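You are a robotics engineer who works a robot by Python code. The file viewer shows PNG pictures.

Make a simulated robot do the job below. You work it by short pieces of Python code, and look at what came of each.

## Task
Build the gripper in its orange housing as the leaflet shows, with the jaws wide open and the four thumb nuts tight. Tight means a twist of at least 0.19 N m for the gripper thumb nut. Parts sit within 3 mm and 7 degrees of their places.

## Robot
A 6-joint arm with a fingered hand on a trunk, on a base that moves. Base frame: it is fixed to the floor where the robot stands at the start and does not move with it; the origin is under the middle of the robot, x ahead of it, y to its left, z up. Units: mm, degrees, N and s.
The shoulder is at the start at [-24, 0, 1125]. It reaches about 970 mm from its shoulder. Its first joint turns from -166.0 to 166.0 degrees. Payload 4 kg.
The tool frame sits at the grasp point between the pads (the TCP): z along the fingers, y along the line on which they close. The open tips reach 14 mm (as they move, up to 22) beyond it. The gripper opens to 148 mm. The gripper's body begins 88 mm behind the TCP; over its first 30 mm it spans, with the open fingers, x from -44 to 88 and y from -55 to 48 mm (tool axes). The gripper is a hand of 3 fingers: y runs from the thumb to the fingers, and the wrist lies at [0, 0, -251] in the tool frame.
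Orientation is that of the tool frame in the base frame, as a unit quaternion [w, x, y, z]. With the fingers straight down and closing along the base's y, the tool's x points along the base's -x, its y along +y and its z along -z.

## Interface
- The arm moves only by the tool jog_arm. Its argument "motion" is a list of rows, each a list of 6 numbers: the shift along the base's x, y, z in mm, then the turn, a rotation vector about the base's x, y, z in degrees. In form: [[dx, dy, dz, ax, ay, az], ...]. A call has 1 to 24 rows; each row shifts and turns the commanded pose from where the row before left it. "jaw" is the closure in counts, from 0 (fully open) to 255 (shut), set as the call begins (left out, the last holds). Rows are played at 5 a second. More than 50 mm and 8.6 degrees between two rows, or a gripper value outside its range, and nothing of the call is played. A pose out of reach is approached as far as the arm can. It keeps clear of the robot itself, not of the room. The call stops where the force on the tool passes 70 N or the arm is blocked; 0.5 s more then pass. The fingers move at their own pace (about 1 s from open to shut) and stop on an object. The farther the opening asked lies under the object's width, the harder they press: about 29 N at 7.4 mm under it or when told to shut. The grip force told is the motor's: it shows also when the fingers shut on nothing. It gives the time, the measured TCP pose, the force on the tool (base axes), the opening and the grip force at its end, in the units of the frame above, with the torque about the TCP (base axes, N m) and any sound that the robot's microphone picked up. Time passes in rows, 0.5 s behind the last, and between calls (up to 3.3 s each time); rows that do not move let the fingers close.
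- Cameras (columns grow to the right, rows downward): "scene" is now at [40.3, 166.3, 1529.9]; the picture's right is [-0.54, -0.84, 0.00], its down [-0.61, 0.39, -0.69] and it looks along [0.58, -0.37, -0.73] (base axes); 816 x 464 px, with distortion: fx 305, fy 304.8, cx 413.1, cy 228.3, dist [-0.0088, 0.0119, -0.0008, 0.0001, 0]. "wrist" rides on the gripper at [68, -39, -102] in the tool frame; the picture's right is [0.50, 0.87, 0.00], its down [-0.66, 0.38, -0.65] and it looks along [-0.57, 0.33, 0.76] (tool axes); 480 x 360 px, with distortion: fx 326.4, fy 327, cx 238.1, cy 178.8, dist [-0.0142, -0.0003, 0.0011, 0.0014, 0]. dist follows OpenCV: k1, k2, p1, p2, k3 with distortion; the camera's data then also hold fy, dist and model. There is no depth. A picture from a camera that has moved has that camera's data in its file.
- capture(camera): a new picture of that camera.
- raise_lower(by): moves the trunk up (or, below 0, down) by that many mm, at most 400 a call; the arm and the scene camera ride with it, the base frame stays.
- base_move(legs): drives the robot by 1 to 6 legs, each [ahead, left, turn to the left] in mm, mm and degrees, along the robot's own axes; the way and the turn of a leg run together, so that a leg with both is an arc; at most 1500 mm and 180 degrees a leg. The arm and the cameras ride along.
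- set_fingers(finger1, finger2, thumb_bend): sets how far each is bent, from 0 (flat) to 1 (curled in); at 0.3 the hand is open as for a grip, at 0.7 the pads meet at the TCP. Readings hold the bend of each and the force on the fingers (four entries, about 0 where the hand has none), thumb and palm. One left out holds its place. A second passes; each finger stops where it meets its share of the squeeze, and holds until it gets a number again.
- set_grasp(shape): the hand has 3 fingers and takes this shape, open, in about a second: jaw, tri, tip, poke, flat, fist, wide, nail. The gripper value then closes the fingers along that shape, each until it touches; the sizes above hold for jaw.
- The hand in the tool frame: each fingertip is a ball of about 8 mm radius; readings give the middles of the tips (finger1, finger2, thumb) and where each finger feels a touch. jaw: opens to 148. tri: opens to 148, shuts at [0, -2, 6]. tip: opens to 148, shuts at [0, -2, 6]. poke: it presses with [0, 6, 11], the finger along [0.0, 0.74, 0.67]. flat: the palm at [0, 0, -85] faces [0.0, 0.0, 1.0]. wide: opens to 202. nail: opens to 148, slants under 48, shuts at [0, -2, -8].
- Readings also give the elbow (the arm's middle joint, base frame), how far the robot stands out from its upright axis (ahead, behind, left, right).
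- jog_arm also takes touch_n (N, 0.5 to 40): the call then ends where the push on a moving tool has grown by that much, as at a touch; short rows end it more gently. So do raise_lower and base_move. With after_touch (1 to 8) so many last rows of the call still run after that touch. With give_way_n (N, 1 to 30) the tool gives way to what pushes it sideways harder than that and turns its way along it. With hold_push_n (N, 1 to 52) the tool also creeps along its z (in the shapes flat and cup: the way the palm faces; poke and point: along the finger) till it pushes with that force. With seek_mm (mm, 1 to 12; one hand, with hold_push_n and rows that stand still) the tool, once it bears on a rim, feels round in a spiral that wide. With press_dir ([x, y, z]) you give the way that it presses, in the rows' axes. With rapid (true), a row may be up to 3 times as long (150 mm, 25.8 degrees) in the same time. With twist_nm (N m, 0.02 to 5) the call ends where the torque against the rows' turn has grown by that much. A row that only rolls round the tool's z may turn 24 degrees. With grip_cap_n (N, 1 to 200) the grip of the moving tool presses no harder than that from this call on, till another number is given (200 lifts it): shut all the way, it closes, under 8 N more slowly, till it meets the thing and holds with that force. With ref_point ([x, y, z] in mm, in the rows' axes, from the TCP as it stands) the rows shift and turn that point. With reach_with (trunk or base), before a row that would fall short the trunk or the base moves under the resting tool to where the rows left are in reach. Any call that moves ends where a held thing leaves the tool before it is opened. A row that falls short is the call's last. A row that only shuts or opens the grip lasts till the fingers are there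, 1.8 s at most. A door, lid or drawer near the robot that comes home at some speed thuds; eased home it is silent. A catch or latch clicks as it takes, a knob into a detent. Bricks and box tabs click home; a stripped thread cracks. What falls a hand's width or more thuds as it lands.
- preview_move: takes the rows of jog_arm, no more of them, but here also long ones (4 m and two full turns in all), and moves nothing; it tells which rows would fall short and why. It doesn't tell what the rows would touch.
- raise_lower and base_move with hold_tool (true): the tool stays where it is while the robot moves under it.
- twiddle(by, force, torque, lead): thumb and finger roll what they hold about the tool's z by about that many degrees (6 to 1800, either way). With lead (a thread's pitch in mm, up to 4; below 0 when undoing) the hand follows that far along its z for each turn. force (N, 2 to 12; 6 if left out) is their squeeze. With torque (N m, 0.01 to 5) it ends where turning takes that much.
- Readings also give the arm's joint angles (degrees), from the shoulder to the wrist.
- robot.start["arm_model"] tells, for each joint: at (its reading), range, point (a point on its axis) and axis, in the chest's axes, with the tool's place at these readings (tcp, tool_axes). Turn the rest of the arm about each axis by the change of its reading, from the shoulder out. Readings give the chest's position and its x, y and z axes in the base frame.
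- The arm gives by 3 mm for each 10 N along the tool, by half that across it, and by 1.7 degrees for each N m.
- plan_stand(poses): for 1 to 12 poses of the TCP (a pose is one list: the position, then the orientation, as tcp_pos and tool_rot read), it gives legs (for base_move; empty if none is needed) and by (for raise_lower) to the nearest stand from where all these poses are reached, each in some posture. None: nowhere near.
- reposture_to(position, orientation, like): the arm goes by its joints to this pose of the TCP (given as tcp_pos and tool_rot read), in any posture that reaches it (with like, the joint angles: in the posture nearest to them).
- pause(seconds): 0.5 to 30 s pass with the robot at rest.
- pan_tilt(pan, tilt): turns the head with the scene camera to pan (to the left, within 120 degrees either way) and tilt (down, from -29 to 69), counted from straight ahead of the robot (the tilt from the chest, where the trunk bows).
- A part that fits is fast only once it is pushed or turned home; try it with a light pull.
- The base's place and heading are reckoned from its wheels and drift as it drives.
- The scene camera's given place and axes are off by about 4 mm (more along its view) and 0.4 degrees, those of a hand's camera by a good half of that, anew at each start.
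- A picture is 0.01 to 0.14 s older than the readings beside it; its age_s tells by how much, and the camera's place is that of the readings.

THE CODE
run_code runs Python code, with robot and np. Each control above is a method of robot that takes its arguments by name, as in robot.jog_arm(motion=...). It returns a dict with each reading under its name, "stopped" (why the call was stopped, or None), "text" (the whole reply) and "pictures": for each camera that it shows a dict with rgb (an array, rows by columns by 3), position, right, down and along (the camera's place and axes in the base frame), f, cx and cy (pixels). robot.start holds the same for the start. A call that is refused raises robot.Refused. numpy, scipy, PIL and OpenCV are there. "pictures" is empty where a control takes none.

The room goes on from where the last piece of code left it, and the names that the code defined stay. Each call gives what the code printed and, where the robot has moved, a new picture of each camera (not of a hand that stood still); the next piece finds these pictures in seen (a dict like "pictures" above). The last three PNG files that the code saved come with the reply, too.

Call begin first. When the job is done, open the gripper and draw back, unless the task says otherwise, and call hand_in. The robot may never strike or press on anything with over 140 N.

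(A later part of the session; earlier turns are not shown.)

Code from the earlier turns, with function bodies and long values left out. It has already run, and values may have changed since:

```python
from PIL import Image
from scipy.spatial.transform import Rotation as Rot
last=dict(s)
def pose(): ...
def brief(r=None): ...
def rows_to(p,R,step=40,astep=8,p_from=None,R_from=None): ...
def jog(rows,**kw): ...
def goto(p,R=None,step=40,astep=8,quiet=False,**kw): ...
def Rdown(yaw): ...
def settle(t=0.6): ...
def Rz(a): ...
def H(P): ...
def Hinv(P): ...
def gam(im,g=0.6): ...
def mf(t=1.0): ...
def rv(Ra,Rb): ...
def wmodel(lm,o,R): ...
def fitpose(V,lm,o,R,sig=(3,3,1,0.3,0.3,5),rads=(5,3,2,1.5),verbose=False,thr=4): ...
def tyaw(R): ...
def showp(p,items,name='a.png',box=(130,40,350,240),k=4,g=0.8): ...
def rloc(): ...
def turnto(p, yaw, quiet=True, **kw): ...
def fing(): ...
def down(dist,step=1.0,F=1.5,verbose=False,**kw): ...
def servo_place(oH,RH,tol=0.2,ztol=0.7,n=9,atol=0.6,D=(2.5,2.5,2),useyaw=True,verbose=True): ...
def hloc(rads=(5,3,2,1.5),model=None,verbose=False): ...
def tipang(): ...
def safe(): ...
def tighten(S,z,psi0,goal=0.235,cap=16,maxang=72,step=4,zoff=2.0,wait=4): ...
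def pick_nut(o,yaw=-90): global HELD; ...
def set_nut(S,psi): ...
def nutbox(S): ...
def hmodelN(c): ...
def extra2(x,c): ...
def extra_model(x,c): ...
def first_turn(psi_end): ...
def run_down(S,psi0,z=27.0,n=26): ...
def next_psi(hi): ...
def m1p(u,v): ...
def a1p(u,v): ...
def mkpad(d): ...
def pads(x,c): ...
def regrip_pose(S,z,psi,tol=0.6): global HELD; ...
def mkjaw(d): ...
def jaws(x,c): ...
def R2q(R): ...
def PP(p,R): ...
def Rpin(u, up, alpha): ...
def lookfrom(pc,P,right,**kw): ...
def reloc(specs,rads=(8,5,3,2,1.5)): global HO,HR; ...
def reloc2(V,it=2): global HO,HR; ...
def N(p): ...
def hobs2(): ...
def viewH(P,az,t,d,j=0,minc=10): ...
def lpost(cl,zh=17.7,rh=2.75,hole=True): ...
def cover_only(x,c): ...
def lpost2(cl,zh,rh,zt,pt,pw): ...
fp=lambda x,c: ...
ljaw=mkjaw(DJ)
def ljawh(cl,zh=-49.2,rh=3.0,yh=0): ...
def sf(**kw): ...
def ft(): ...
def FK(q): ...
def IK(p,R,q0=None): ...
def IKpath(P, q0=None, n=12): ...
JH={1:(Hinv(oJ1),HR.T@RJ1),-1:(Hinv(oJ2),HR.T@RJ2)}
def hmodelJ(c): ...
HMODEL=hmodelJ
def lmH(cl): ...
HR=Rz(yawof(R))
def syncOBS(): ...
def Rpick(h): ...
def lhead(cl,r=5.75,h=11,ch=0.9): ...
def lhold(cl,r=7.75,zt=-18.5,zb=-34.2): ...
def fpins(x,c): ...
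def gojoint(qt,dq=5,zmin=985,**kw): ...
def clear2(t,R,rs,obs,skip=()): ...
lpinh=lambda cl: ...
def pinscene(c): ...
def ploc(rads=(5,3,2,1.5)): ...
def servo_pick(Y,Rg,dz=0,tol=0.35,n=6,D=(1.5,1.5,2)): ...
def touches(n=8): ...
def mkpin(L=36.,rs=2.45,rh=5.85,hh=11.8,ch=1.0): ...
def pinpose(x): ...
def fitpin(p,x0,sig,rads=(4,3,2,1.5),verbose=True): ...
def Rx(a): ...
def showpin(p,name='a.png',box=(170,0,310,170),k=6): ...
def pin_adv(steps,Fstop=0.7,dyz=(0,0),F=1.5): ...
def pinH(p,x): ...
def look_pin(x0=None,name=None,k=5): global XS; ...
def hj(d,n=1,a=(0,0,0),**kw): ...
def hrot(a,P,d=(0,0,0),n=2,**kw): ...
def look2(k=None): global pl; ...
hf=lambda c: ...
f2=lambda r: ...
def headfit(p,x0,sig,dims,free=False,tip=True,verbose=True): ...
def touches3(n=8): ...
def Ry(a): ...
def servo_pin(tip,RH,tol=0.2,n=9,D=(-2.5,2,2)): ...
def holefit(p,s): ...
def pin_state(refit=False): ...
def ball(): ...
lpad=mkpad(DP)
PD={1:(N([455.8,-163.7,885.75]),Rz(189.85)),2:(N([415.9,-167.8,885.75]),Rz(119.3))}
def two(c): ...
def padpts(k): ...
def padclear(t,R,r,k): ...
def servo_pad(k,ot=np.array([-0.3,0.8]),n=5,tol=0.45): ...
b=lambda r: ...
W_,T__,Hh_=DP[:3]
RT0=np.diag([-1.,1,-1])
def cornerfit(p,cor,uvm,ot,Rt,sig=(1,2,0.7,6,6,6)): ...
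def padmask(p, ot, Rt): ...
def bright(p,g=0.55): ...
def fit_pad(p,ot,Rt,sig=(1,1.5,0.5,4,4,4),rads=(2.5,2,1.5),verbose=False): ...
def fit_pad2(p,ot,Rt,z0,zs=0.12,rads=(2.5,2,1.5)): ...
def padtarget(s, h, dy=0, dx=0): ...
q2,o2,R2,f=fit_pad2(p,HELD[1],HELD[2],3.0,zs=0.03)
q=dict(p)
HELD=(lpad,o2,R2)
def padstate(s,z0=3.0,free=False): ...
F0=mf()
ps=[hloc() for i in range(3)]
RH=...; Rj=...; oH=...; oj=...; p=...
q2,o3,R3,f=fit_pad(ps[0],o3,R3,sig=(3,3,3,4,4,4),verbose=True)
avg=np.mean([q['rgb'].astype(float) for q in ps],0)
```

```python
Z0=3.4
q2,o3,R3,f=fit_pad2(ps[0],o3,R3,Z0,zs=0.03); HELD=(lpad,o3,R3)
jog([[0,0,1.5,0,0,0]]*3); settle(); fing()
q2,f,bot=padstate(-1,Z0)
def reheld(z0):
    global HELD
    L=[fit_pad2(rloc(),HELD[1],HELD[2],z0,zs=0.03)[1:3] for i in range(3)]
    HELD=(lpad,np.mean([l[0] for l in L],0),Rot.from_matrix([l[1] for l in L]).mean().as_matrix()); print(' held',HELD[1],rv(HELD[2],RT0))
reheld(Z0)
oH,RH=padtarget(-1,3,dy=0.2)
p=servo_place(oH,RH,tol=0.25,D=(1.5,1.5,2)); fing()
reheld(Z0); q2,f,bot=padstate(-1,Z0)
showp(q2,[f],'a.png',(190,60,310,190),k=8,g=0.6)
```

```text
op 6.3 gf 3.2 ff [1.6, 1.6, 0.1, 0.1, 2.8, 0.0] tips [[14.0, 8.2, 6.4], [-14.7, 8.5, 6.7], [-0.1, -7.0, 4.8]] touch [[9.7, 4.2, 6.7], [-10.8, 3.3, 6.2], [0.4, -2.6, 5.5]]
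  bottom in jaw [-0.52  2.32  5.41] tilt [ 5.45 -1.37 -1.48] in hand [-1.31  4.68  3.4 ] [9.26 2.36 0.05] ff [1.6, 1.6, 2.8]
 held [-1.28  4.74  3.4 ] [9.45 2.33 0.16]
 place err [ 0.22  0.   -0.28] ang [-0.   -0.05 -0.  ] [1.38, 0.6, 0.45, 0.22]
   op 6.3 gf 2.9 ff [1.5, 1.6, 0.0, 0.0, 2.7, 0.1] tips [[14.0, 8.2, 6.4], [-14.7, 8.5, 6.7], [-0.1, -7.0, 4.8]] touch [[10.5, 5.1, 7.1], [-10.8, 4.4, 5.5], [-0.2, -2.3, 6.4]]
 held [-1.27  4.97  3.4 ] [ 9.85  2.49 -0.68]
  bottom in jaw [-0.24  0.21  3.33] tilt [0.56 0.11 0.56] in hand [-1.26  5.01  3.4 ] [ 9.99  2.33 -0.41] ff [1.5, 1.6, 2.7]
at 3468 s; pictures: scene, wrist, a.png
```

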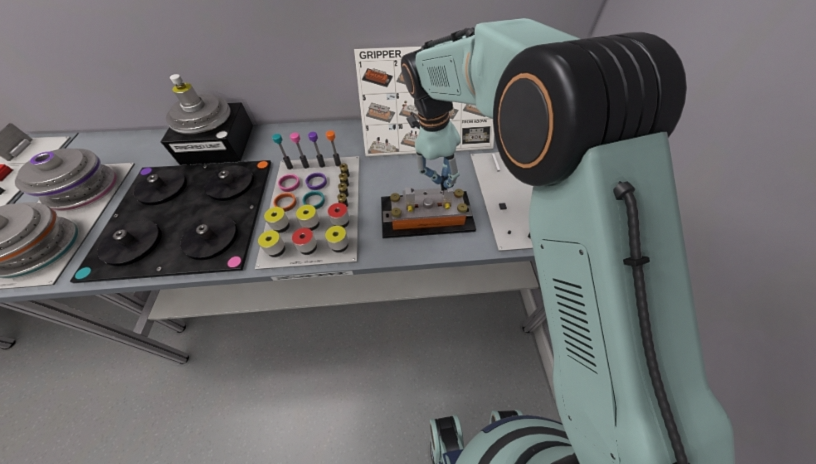

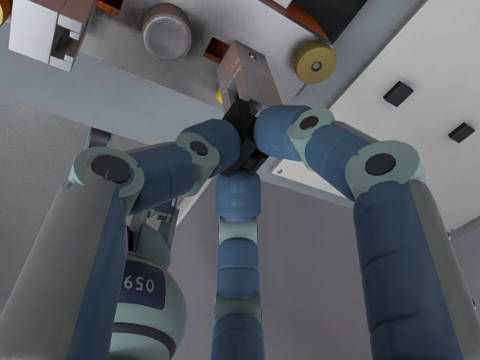

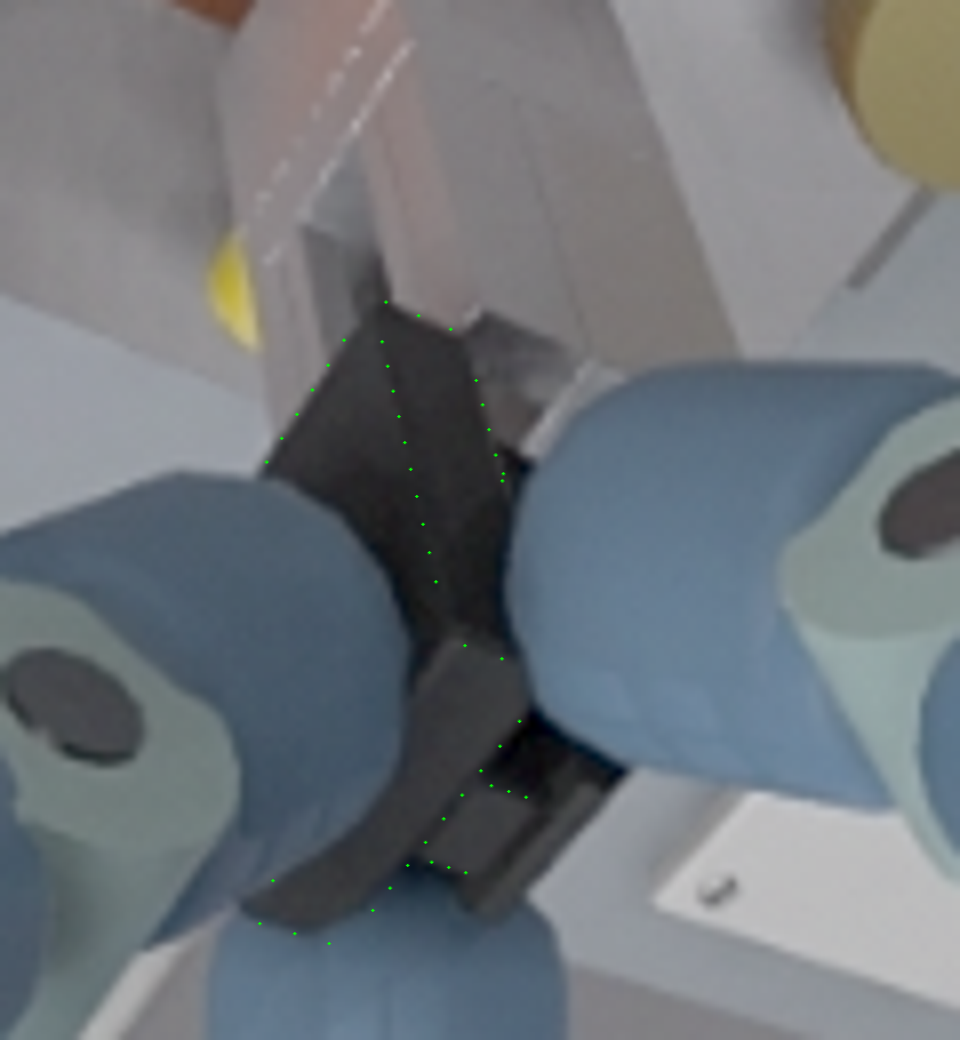

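```python
Z0=4.0
reheld(Z0)
oH,RH=padtarget(-1,2.5,dy=0.2)
p=servo_place(oH,RH,tol=0.2,D=(1.5,1.5,2)); q2,f,bot=padstate(-1,Z0)
F0=mf()
if np.hypot(bot[0],bot[1]-0.2)<0.5:
    r=jog([[0,0,-1,0,0,0]]*7,touch_n=2.0); Fm=mf()-F0; print('F',Fm,r['stopped']); fing(); q2,f,bot=padstate(-1,Z0)
showp(q2,[f],'a.png',(190,60,310,190),k=8,g=0.6)
```

```text
held [-1.73  5.17  4.  ] [ 9.94  3.09 -0.83]
 place err [-0.03  0.02  0.51] ang [-0.05  0.06 -0.04] [0.9, 0.03]
  bottom in jaw [0.   0.27 2.01] tilt [ 0.2   0.14 -0.49] in hand [-1.7   5.19  4.  ] [10.1   2.85 -0.32] ff [1.5, 1.6, 2.7]
F [ 0.42  0.1  -0.05] None
   op 4.9 gf 1.6 ff [0.6, 0.8, 0.0, 0.0, 1.1, 0.0] tips [[14.3, 7.1, 7.1], [-13.6, 8.1, 7.3], [-0.4, -6.6, 5.9]] touch [[9.5, 3.7, 6.9], [-10.5, 3.8, 6.4], [0.6, -2.9, 6.6]]
  bottom in jaw [-0.19 -0.57 -4.62] tilt [-4.09  1.85  0.99] in hand [-1.29  4.18  4.  ] [ 5.8   1.3  -1.74] ff [0.6, 0.8, 1.1]
at 3474 s; pictures: scene, wrist, a.png
```

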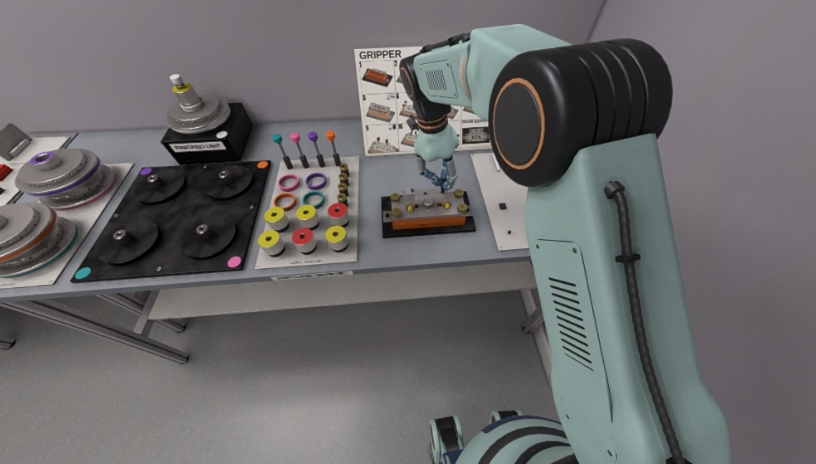

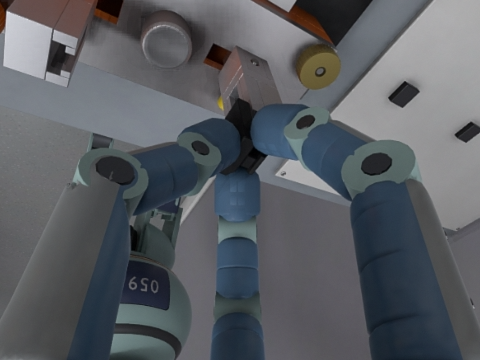

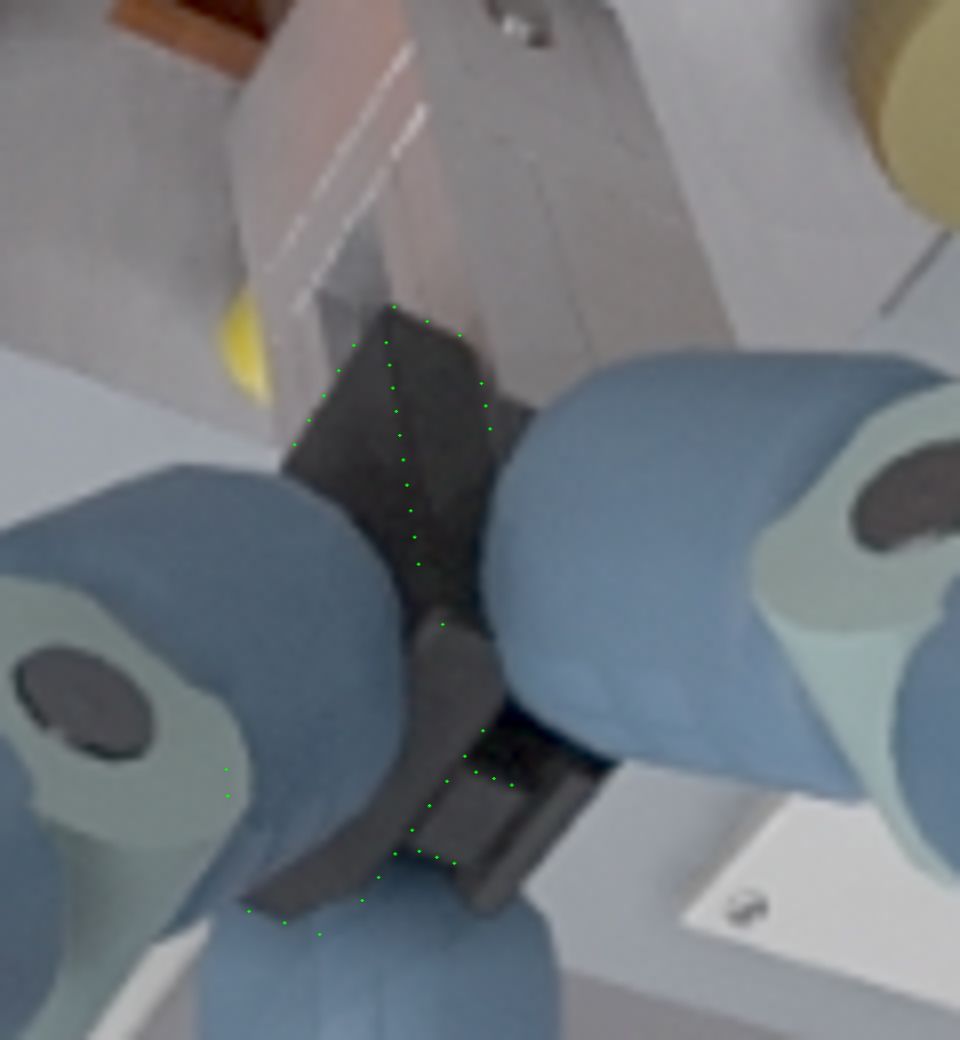

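```python
r=hj([0,-1.0,-4],4,touch_n=2.0)
if not r['stopped']: r=hj([0,0,-7],7,touch_n=2.0)
Fm=mf()-F0; print('F',Fm,r['stopped']); fing(); p=hloc(); print(Hinv(p['t']))
Image.fromarray(gam(p['rgb'][50:190,180:310],0.6)).resize((1040,1120),Image.BICUBIC).save('a.png')
```

```text
F [ 0.02 -0.04  0.47] None
   op 4.9 gf 1.7 ff [0.8, 0.9, 0.0, 0.0, 1.2, 0.0] tips [[14.3, 7.1, 7.1], [-13.6, 8.1, 7.3], [-0.4, -6.6, 5.9]] touch [[10.2, 3.9, 6.6], [-10.8, 4.1, 6.3], [0.2, -3.1, 5.9]]
[  2.58 -30.68  84.48]
at 3478 s; pictures: scene, wrist, a.png
```

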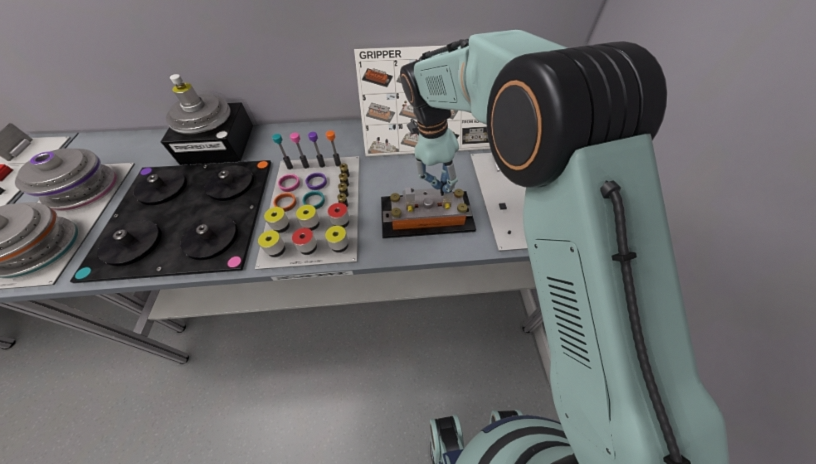

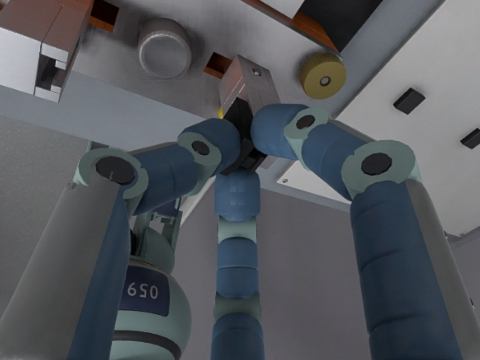

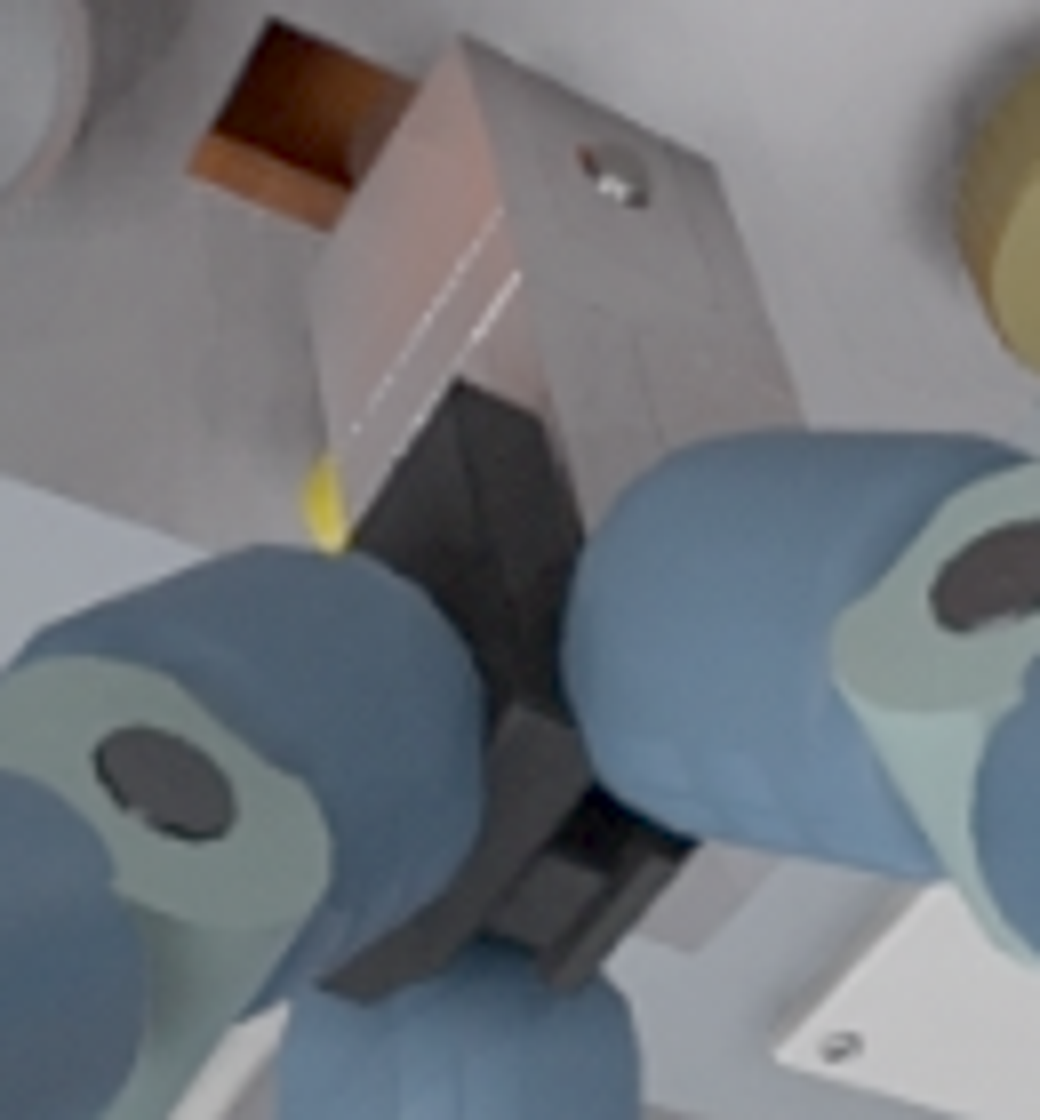

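```python
r=hj([0,0,-2],2,touch_n=1.5); print(mf()-F0)
sf(finger1=b(21),finger2=b(21),thumb_bend=b(15)); fing(); HELD=None
p1=rloc()
jog([[0,0,5,0,0,0]]*8); settle()
p=hloc()
oH,RH=padtarget(-1,-Hh_)
o,R=fitpose(p,lpad,H(oH),HR@RH,sig=(.5,.5,3,.5,.5,1),rads=(6,4,2,1.5)); print(Hinv(o),rv(HR.T@R,RH))
showp(p,[wmodel(lpad,o,R)],'a.png',(170,10,330,170),k=6,g=0.6)
```

```text
[0.05 0.28 0.39]
   op 15.6 gf 0.1 ff [0.0, 0.0, 0.1, 0.0, 0.0, 0.1] tips [[19.0, 10.9, 7.5], [-17.9, 11.4, 6.5], [0.1, -14.1, 5.5]] touch [[10.2, 3.7, 7.9], [-11.7, 4.7, 5.7], [-0.3, -3.3, 6.7]]
[  1.7  -35.19  70.65] [-0.04 -0.78 -0.62]
at 3483 s; pictures: scene, wrist, a.png
```

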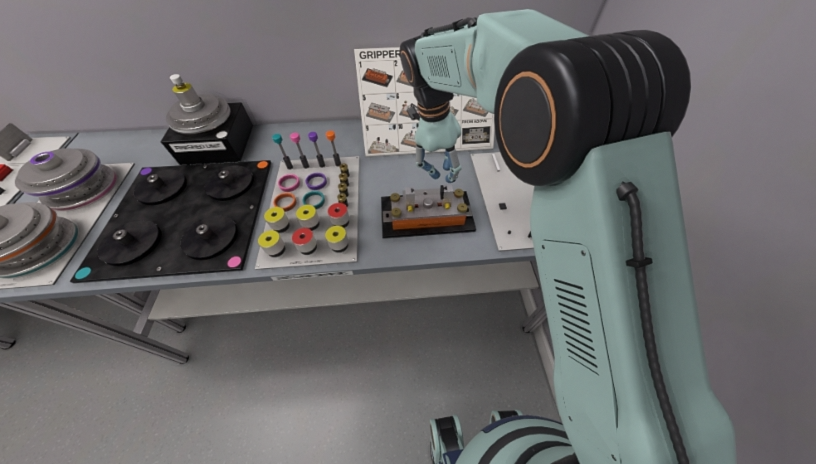

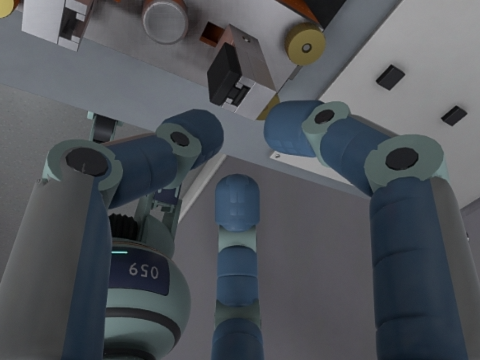

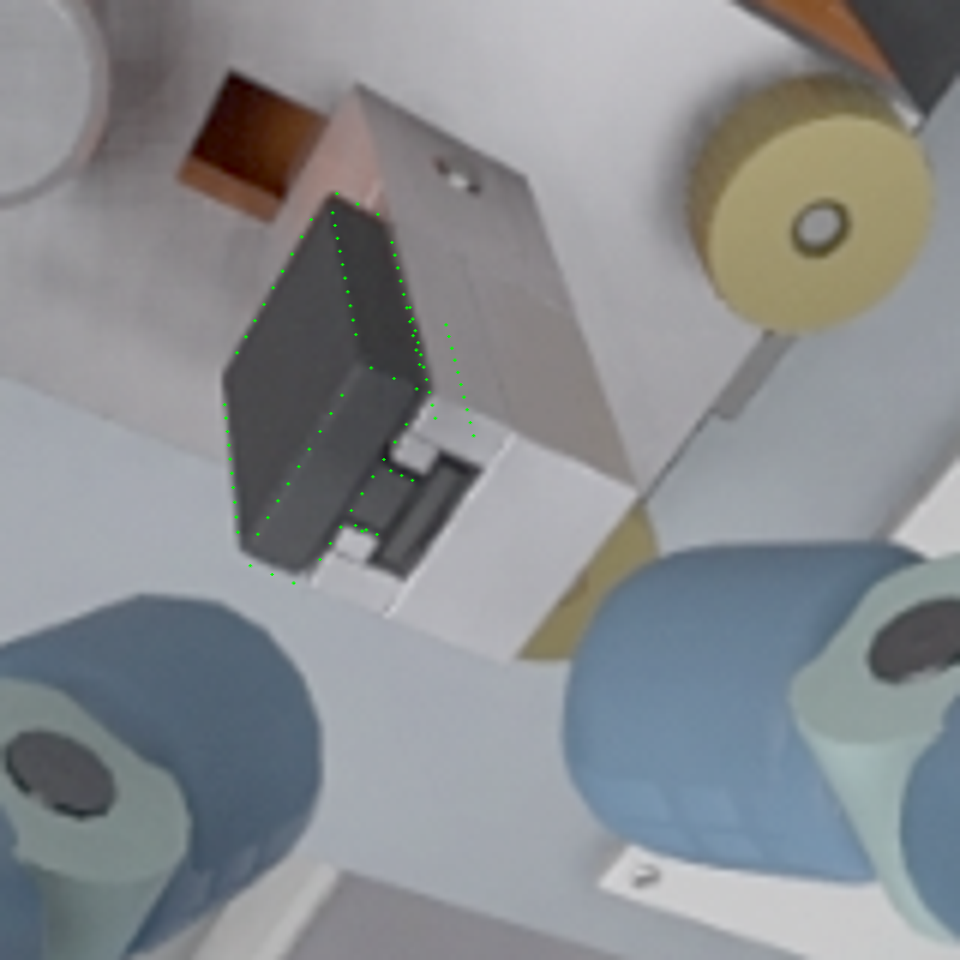

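```python
JP={-1:True}
R2_=Rdown(-241.1); ot0=np.array([-0.4,1.0,0.0]); t2=PD[2][0]-R2_@ot0
jog([[0,0,10,0,0,0]]*2,jaw=205,grip_cap_n=6)
p0,_=pose(); goto([t2[0]+20,t2[1]+20,p0[2]],Rdown(-215),step=30); print(last['joint angles'])
print(robot.preview_move(motion=rows_to(t2,R2_,40,8))['text'][:400])
goto(t2+[0,0,60],R2_,step=25); goto(t2+[0,0,26],R2_,step=10); settle(); print(last['joint angles'])
p,it=servo_pad(2,ot=np.array([-0.5,1.0]))
showp(p,[wmodel(lpad,*PD[2])],'a.png',(120,60,360,300),k=4,g=0.6)
```

```text
t 3486.2 p [ 437.5 -148.8 1045.2] z [-0.0, 0.006, -1.0] y [-0.576, -0.817, -0.005] F [0.3, -0.2, 0.6] T [-0.01, -0.02, -0.01] op 28.9 gf 0.1 stop None
[14.8, 21.2, 0.0, 91.7, 2.6, 59.9, 109.1]
every row is in reach
fingertips at the last pose, as now bent (base frame): [[417.0, -189.0, 880.0], [398.0, -155.0, 880.0], [437.0, -157.0, 880.0]]
t 3487.5 p [ 417.1 -167.4  945.5] z [-0.006, -0.003, -1.0] y [-0.876, -0.482, 0.007] F [0.2, -0.3, 0.1] T [0.02, 0.01, 0.01] op 28.9 gf 0.0 stop None
t 3488.7 p [ 418.6 -167.8  914.4] z [-0.0, -0.004, -1.0] y [-0.874, -0.486, 0.002] F [0.0, 0.3, 0.4] T [-0.01, -0.02, -0.01] op 28.9 gf 0.1 stop None
[16.9, 30.4, 0.0, 101.2, 3.1, 41.1, 131.8]
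  in tool [ 0.49  1.17 26.29] yaw 119.7 a [ 0.14 -0.    0.83]
  in tool [-0.64  1.22 25.48] yaw 120.1 a [ 0.15 -0.07  0.13]
at 3491 s; pictures: scene, wrist, a.png
```

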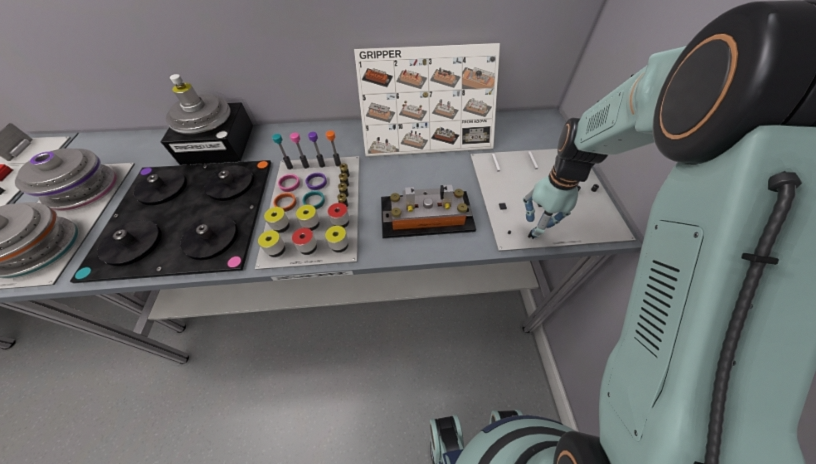

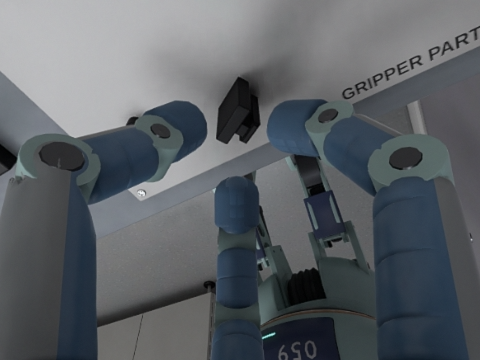

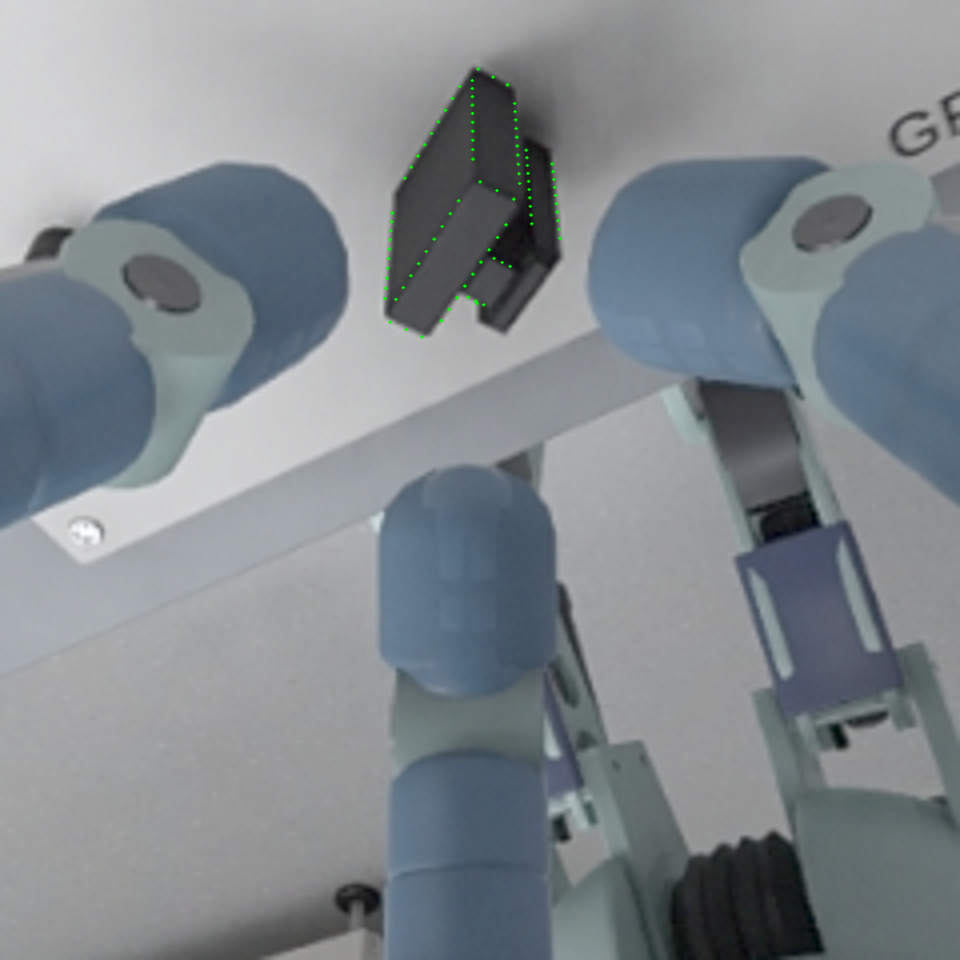

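```python
r=down(14,F=1.5); settle()
p,it=servo_pad(2,ot=np.array([-0.5,1.0]),n=2,tol=0.6)
r=down(it[2]+1.2,F=1.5); brief(r); settle()
p=rloc(); o,R=fitpose(p,lpad,np.r_[PD[2][0][:2],886.4],PD[2][1],sig=(3,3,0.03,.1,.1,3)); print((o-p['t'])@p['R'],o)
of,Rf=fitpose(p,lpad,o,R,sig=(3,3,3,.1,.1,3)); print('free',(of-p['t'])@p['R'],of)
PD[2]=(o,R); PG=p
showp(p,[wmodel(lpad,o,R)],'a.png',(160,70,320,230),k=6,g=0.6)
```

```text
in tool [-1.05  1.44 12.26] yaw 120.1 a [ 0.2  -0.04  0.17]
  in tool [-0.12  0.26 11.51] yaw 119.9 a [ 0.16  0.05 -0.09]
t 3499.0 p [ 417.5 -169.1  885.6] z [0.003, -0.002, -1.0] y [-0.865, -0.501, -0.002] F [-0.2, 0.3, 0.6] T [-0.03, -0.01, 0.0] op 28.9 gf 0.0 stop None
[-0.28  0.27 -1.17] [ 416.59 -169.43  886.4 ]
free [-0.32  0.33 -1.17] [ 416.51 -169.42  886.4 ]
at 3500 s; pictures: scene, wrist, a.png
```

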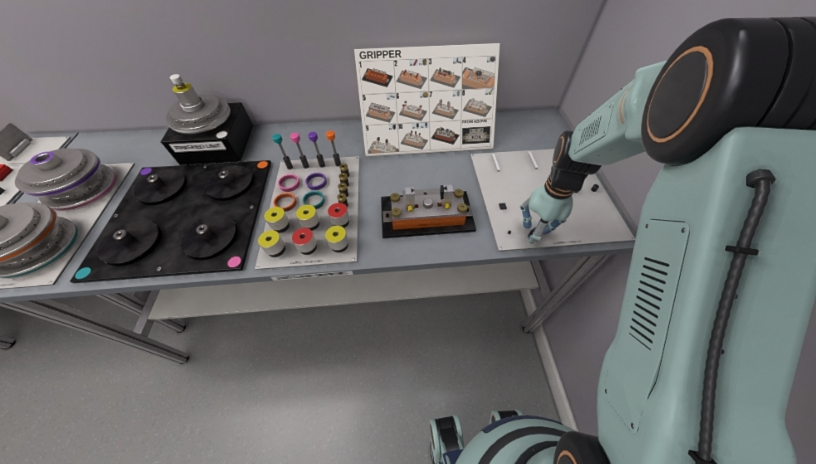

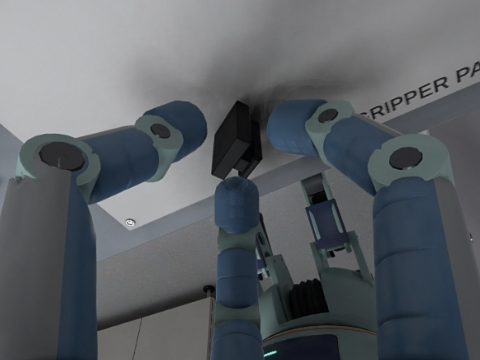

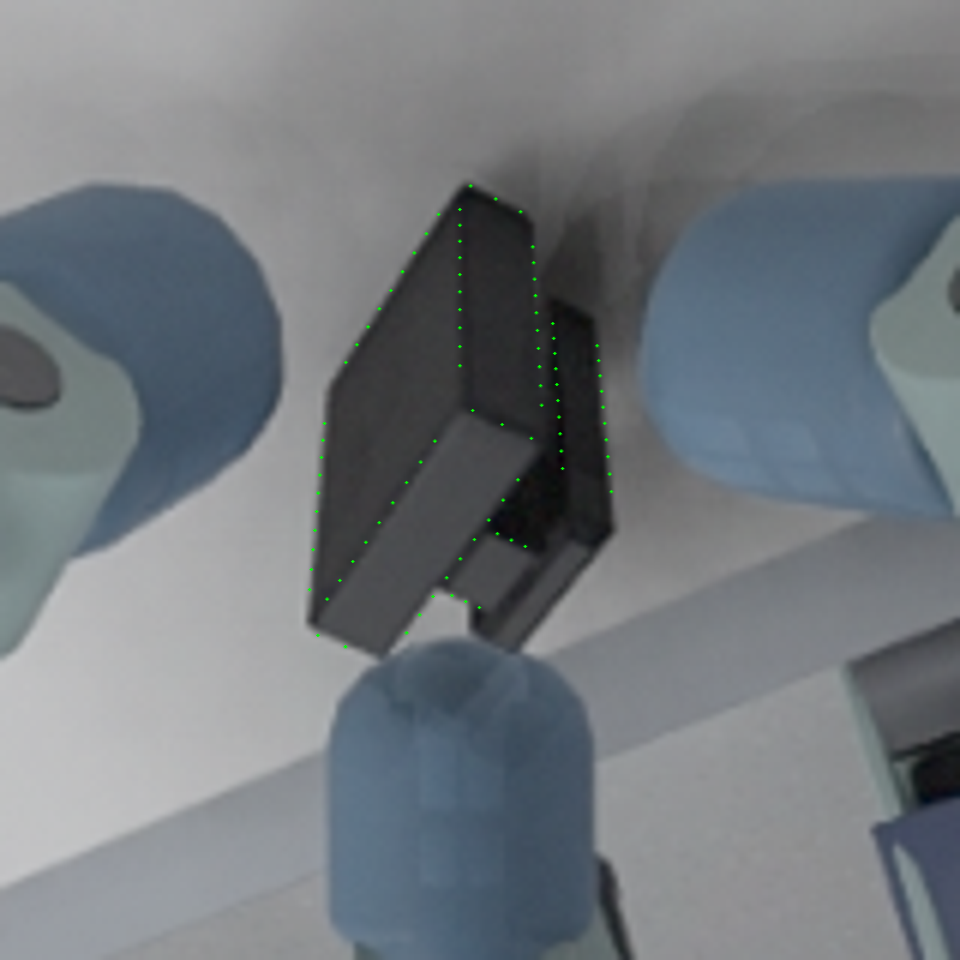

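```python
sf(finger1=b(18.5),finger2=b(18.5),thumb_bend=b(15.5)); fing()
sf(finger1=b(9),finger2=b(9),thumb_bend=b(9.8)); fing(); print(mf())
ot=(o-PG['t'])@PG['R']; Rt=PG['R'].T@R
q2,o2,R2,f=fit_pad(rloc(),ot+[0,1,0],Rt,sig=(1,1.5,1,4,4,4),rads=(4,2.5,1.5)); print(o2,rv(R2,RT0))
r=jog([[0,0,2,0,0,0]]*3+[[0,0,8,0,0,0]]*4); settle(); fing()
for i in range(3):
    q2,o2,R2,f=fit_pad(rloc(),o2,R2,sig=(1,1.5,1,4,4,4),rads=(3,2,1.5)); print(o2,rv(R2,RT0))
showp(q2,[f],'a.png',(190,90,290,200),k=9,g=0.5)
```

```text
op 16.8 gf 0.0 ff [0.0, 0.1, 0.1, 0.1, 0.1, 0.0] tips [[17.1, 10.3, 6.3], [-17.8, 8.6, 6.6], [0.0, -16.6, 5.5]] touch [[10.2, 3.7, 7.9], [-11.7, 4.7, 5.7], [-0.3, -3.3, 6.7]]
   op 8.4 gf 3.2 ff [1.5, 1.4, 0.0, 0.0, 2.9, 0.0] tips [[12.8, 8.6, 7.4], [-13.4, 8.1, 7.1], [-0.7, -10.7, 7.5]] touch [[9.4, 3.5, 6.9], [-9.9, 3.0, 6.1], [0.1, -4.6, 6.7]]
[0.17 0.46 2.09]
[-0.6   3.52 -0.22] [ 4.67  0.97 -3.27]
   op 8.0 gf 3.8 ff [2.2, 1.9, 0.0, 0.0, 3.5, 0.0] tips [[14.5, 9.2, 7.7], [-12.7, 9.6, 7.2], [-0.5, -10.6, 5.7]] touch [[9.4, 4.2, 7.3], [-9.8, 4.3, 6.9], [0.5, -3.8, 6.7]]
[-0.49  3.87  0.37] [ 6.52  0.24 -3.22]
[-0.59  3.88  0.48] [ 6.45  0.39 -3.28]
[-0.66  3.92  0.58] [ 6.51  0.42 -3.2 ]
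at 3505 s; pictures: scene, wrist, a.png
```

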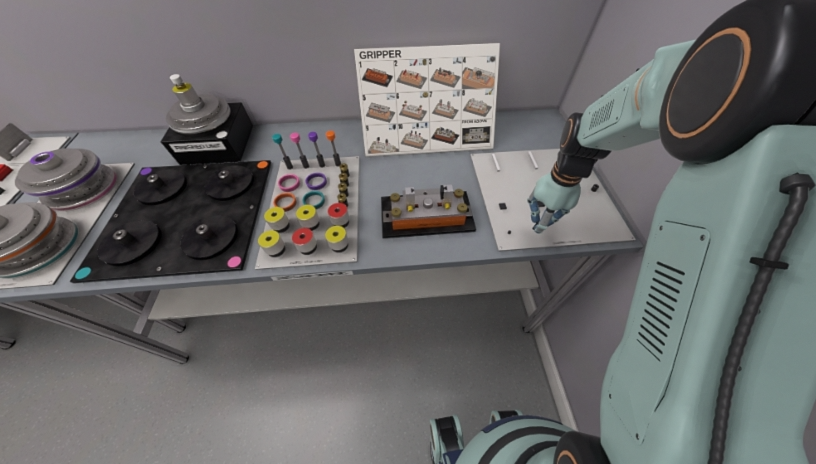

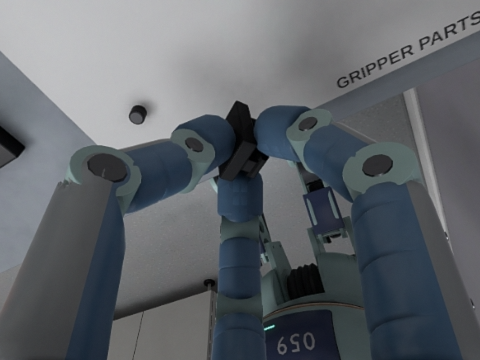

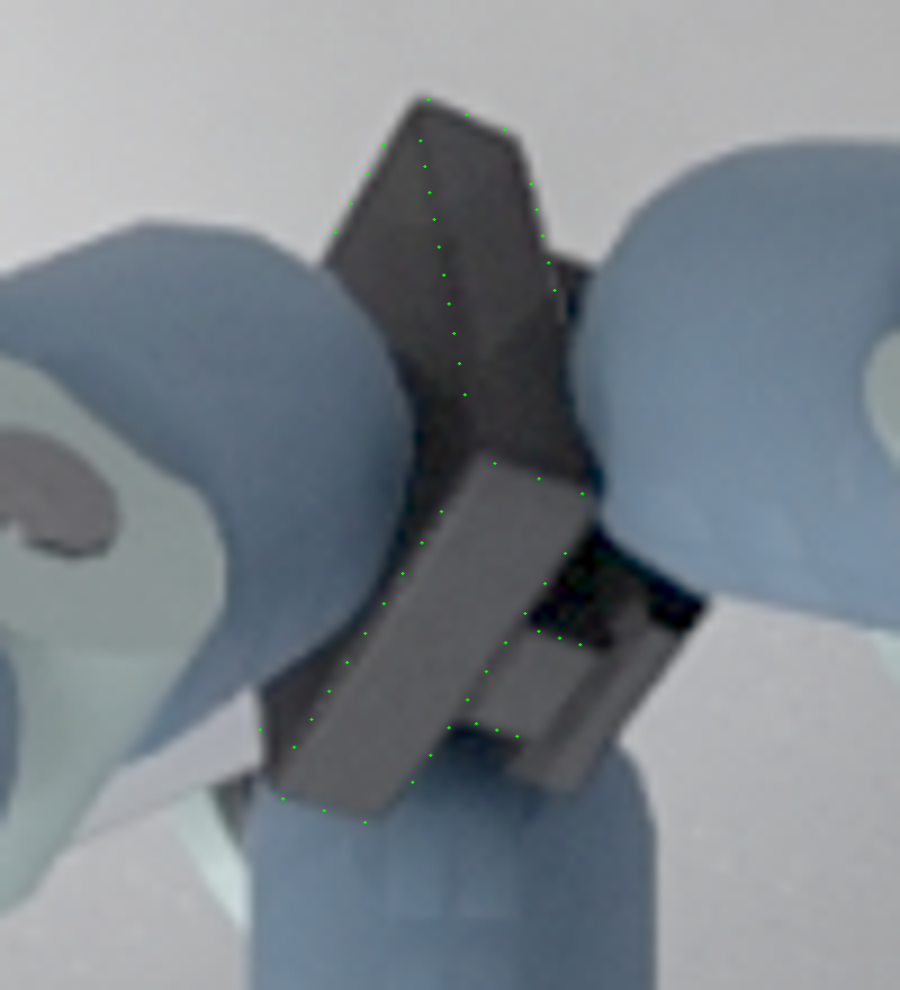

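```python
HELD=(lpad,o2,R2)
p0,R0=pose(); goto([p0[0],p0[1],1035],None,step=25,quiet=True)
oH,RH=padtarget(1,25); Rg=HR@RH@HELD[2].T; tg=H(oH)-Rg@HELD[1]; print(tg,tyaw(Rg),Rg[:,2])
turnto([tg[0]-20,tg[1]-30,1040],0,step=30,quiet=False); print(last['joint angles']); fing()
goto(tg,Rg,step=10); settle(); fing()
p=hloc(); print(p['dv'])
for i in range(3):
    q2,o2,R2,f=fit_pad(hloc(),o2,R2,sig=(1,1.5,1,4,4,4),rads=(3,2,1.5)); print(o2,rv(R2,RT0))
q=dict(p); q['mask']=p['mask2']
oj,Rj=fitpose(q,ljaw,H(JH[1][0]),HR@JH[1][1],sig=(1,1,0.1,.3,.3,1),rads=(2,1.5)); print(Hinv(oj),rv(HR.T@Rj,JH[1][1]))
showp(q,[HMODEL],'a.png',(100,0,380,240),k=4,g=0.7)
```

```text
[ 504.06  128.59 1025.2 ] -3.346445776733461 [ 0.01  0.11 -0.99]
t 3514.0 p [ 484.4   99.2 1039.4] z [0.006, -0.002, -1.0] y [0.002, 1.0, -0.002] F [0.1, -0.5, 0.0] T [0.01, 0.0, 0.04] op 8.0 gf 3.8 stop None
[-12.8, 27.4, 0.0, 82.0, -2.1, 63.0, -76.4]
   op 8.0 gf 3.8 ff [2.3, 2.0, 0.0, 0.0, 3.6, 0.0] tips [[14.5, 9.2, 7.7], [-12.7, 9.6, 7.2], [-0.5, -10.6, 5.7]] touch [[10.8, 3.0, 7.0], [-10.7, 4.3, 7.3], [-0.4, -3.1, 7.2]]
t 3515.2 p [ 504.1  127.1 1027.1] z [0.005, 0.116, -0.993] y [0.05, 0.992, 0.116] F [0.6, 0.2, -0.7] T [-0.01, 0.0, 0.02] op 8.0 gf 3.9 stop None
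   op 8.0 gf 3.6 ff [2.2, 2.0, 0.1, 0.0, 3.6, 0.0] tips [[14.5, 9.2, 7.7], [-12.7, 9.6, 7.2], [-0.5, -10.6, 5.7]] touch [[10.4, 3.2, 7.1], [-10.8, 3.6, 6.6], [0.1, -4.7, 6.9]]
[-0.08 -0.48  1.08  0.02  0.03  0.16]
[-0.99  4.4   1.26] [ 7.18 -0.06 -2.4 ]
[-0.95  4.41  1.29] [ 7.23 -0.18 -1.97]
[-0.65  4.38  1.  ] [ 7.5  -0.81  0.1 ]
[ 0.64 46.8  68.  ] [ 0.16 -0.13 -0.75]
at 3516 s; pictures: scene, wrist, a.png
```

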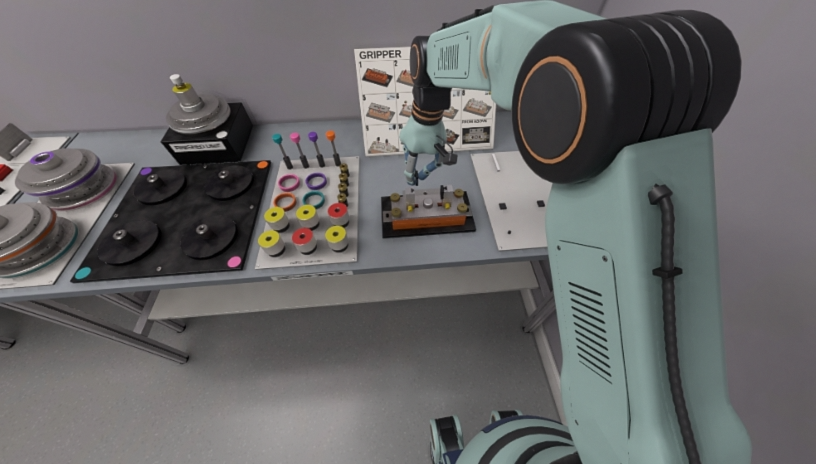

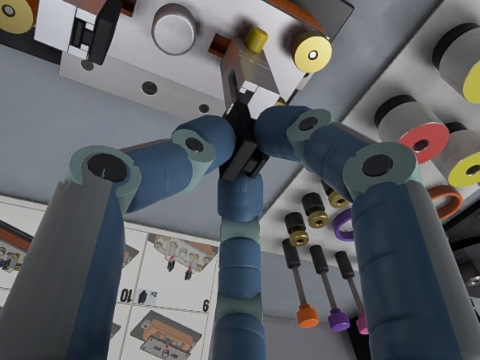

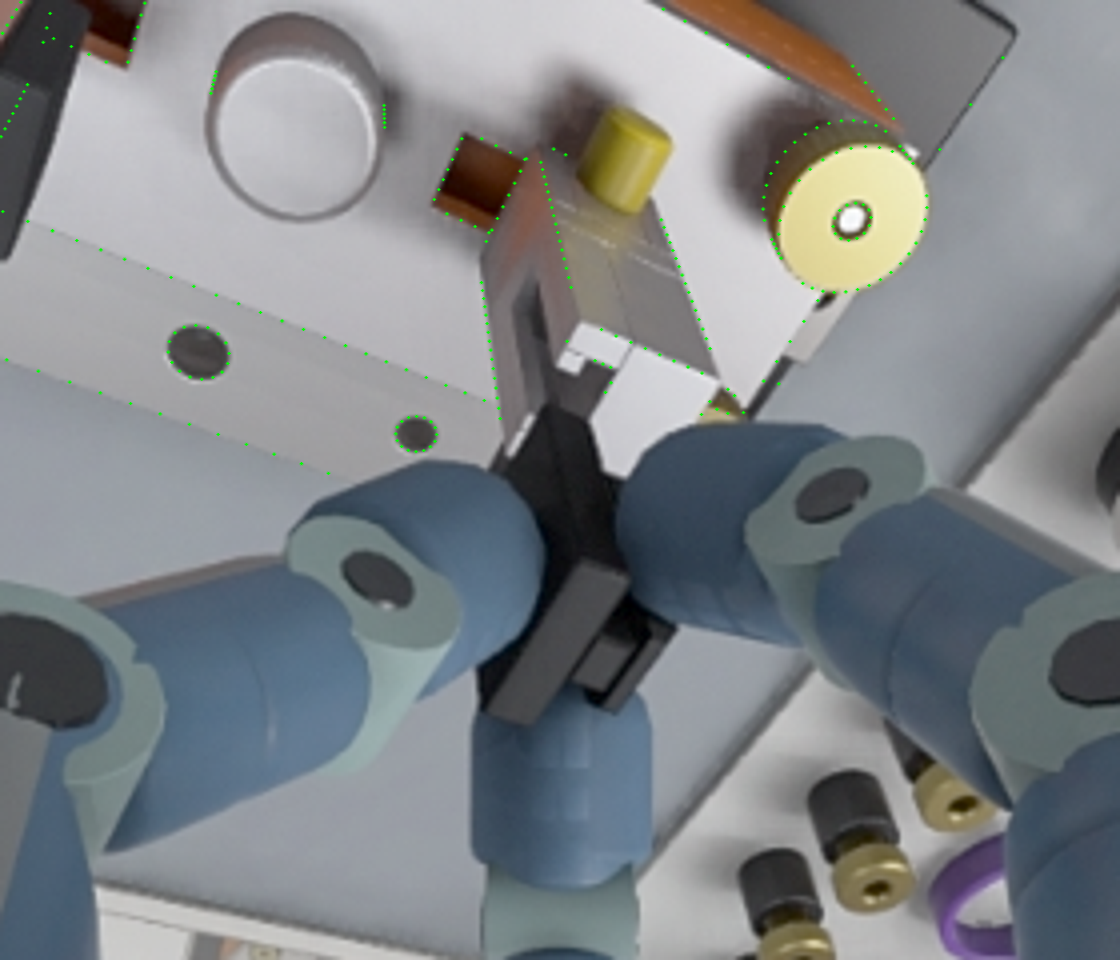

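```python
Z0=0.8
hj([0,0,-16],5); settle()
print(HELD[1],rv(HELD[2],RT0))
for i in range(3):
    q2,o2,R2,f=fit_pad(hloc(),HELD[1],HELD[2],sig=(1,1.5,1,4,4,4),rads=(3,2,1.5)); print(o2,rv(R2,RT0))
reheld(Z0); q2,f,bot=padstate(1,Z0)
showp(q2,[f],'a.png',(190,70,300,200),k=8,g=0.5)
```

```text
[-0.66  3.92  0.58] [ 6.51  0.42 -3.2 ]
[-0.89  4.33  1.11] [ 7.36  0.14 -2.44]
[-0.82  4.32  1.07] [ 7.3   0.2  -2.08]
[-0.66  4.37  1.02] [ 7.69 -0.75 -0.25]
 held [-0.56  4.27  0.8 ] [ 7.52 -0.59 -0.63]
  bottom in jaw [0.21 1.75 9.7 ] tilt [ 1.05  0.69 -2.86] in hand [-0.53  4.32  0.8 ] [ 7.74 -0.69 -0.09] ff [2.2, 2.1, 3.7]
at 3518 s; pictures: scene, wrist, a.png
```

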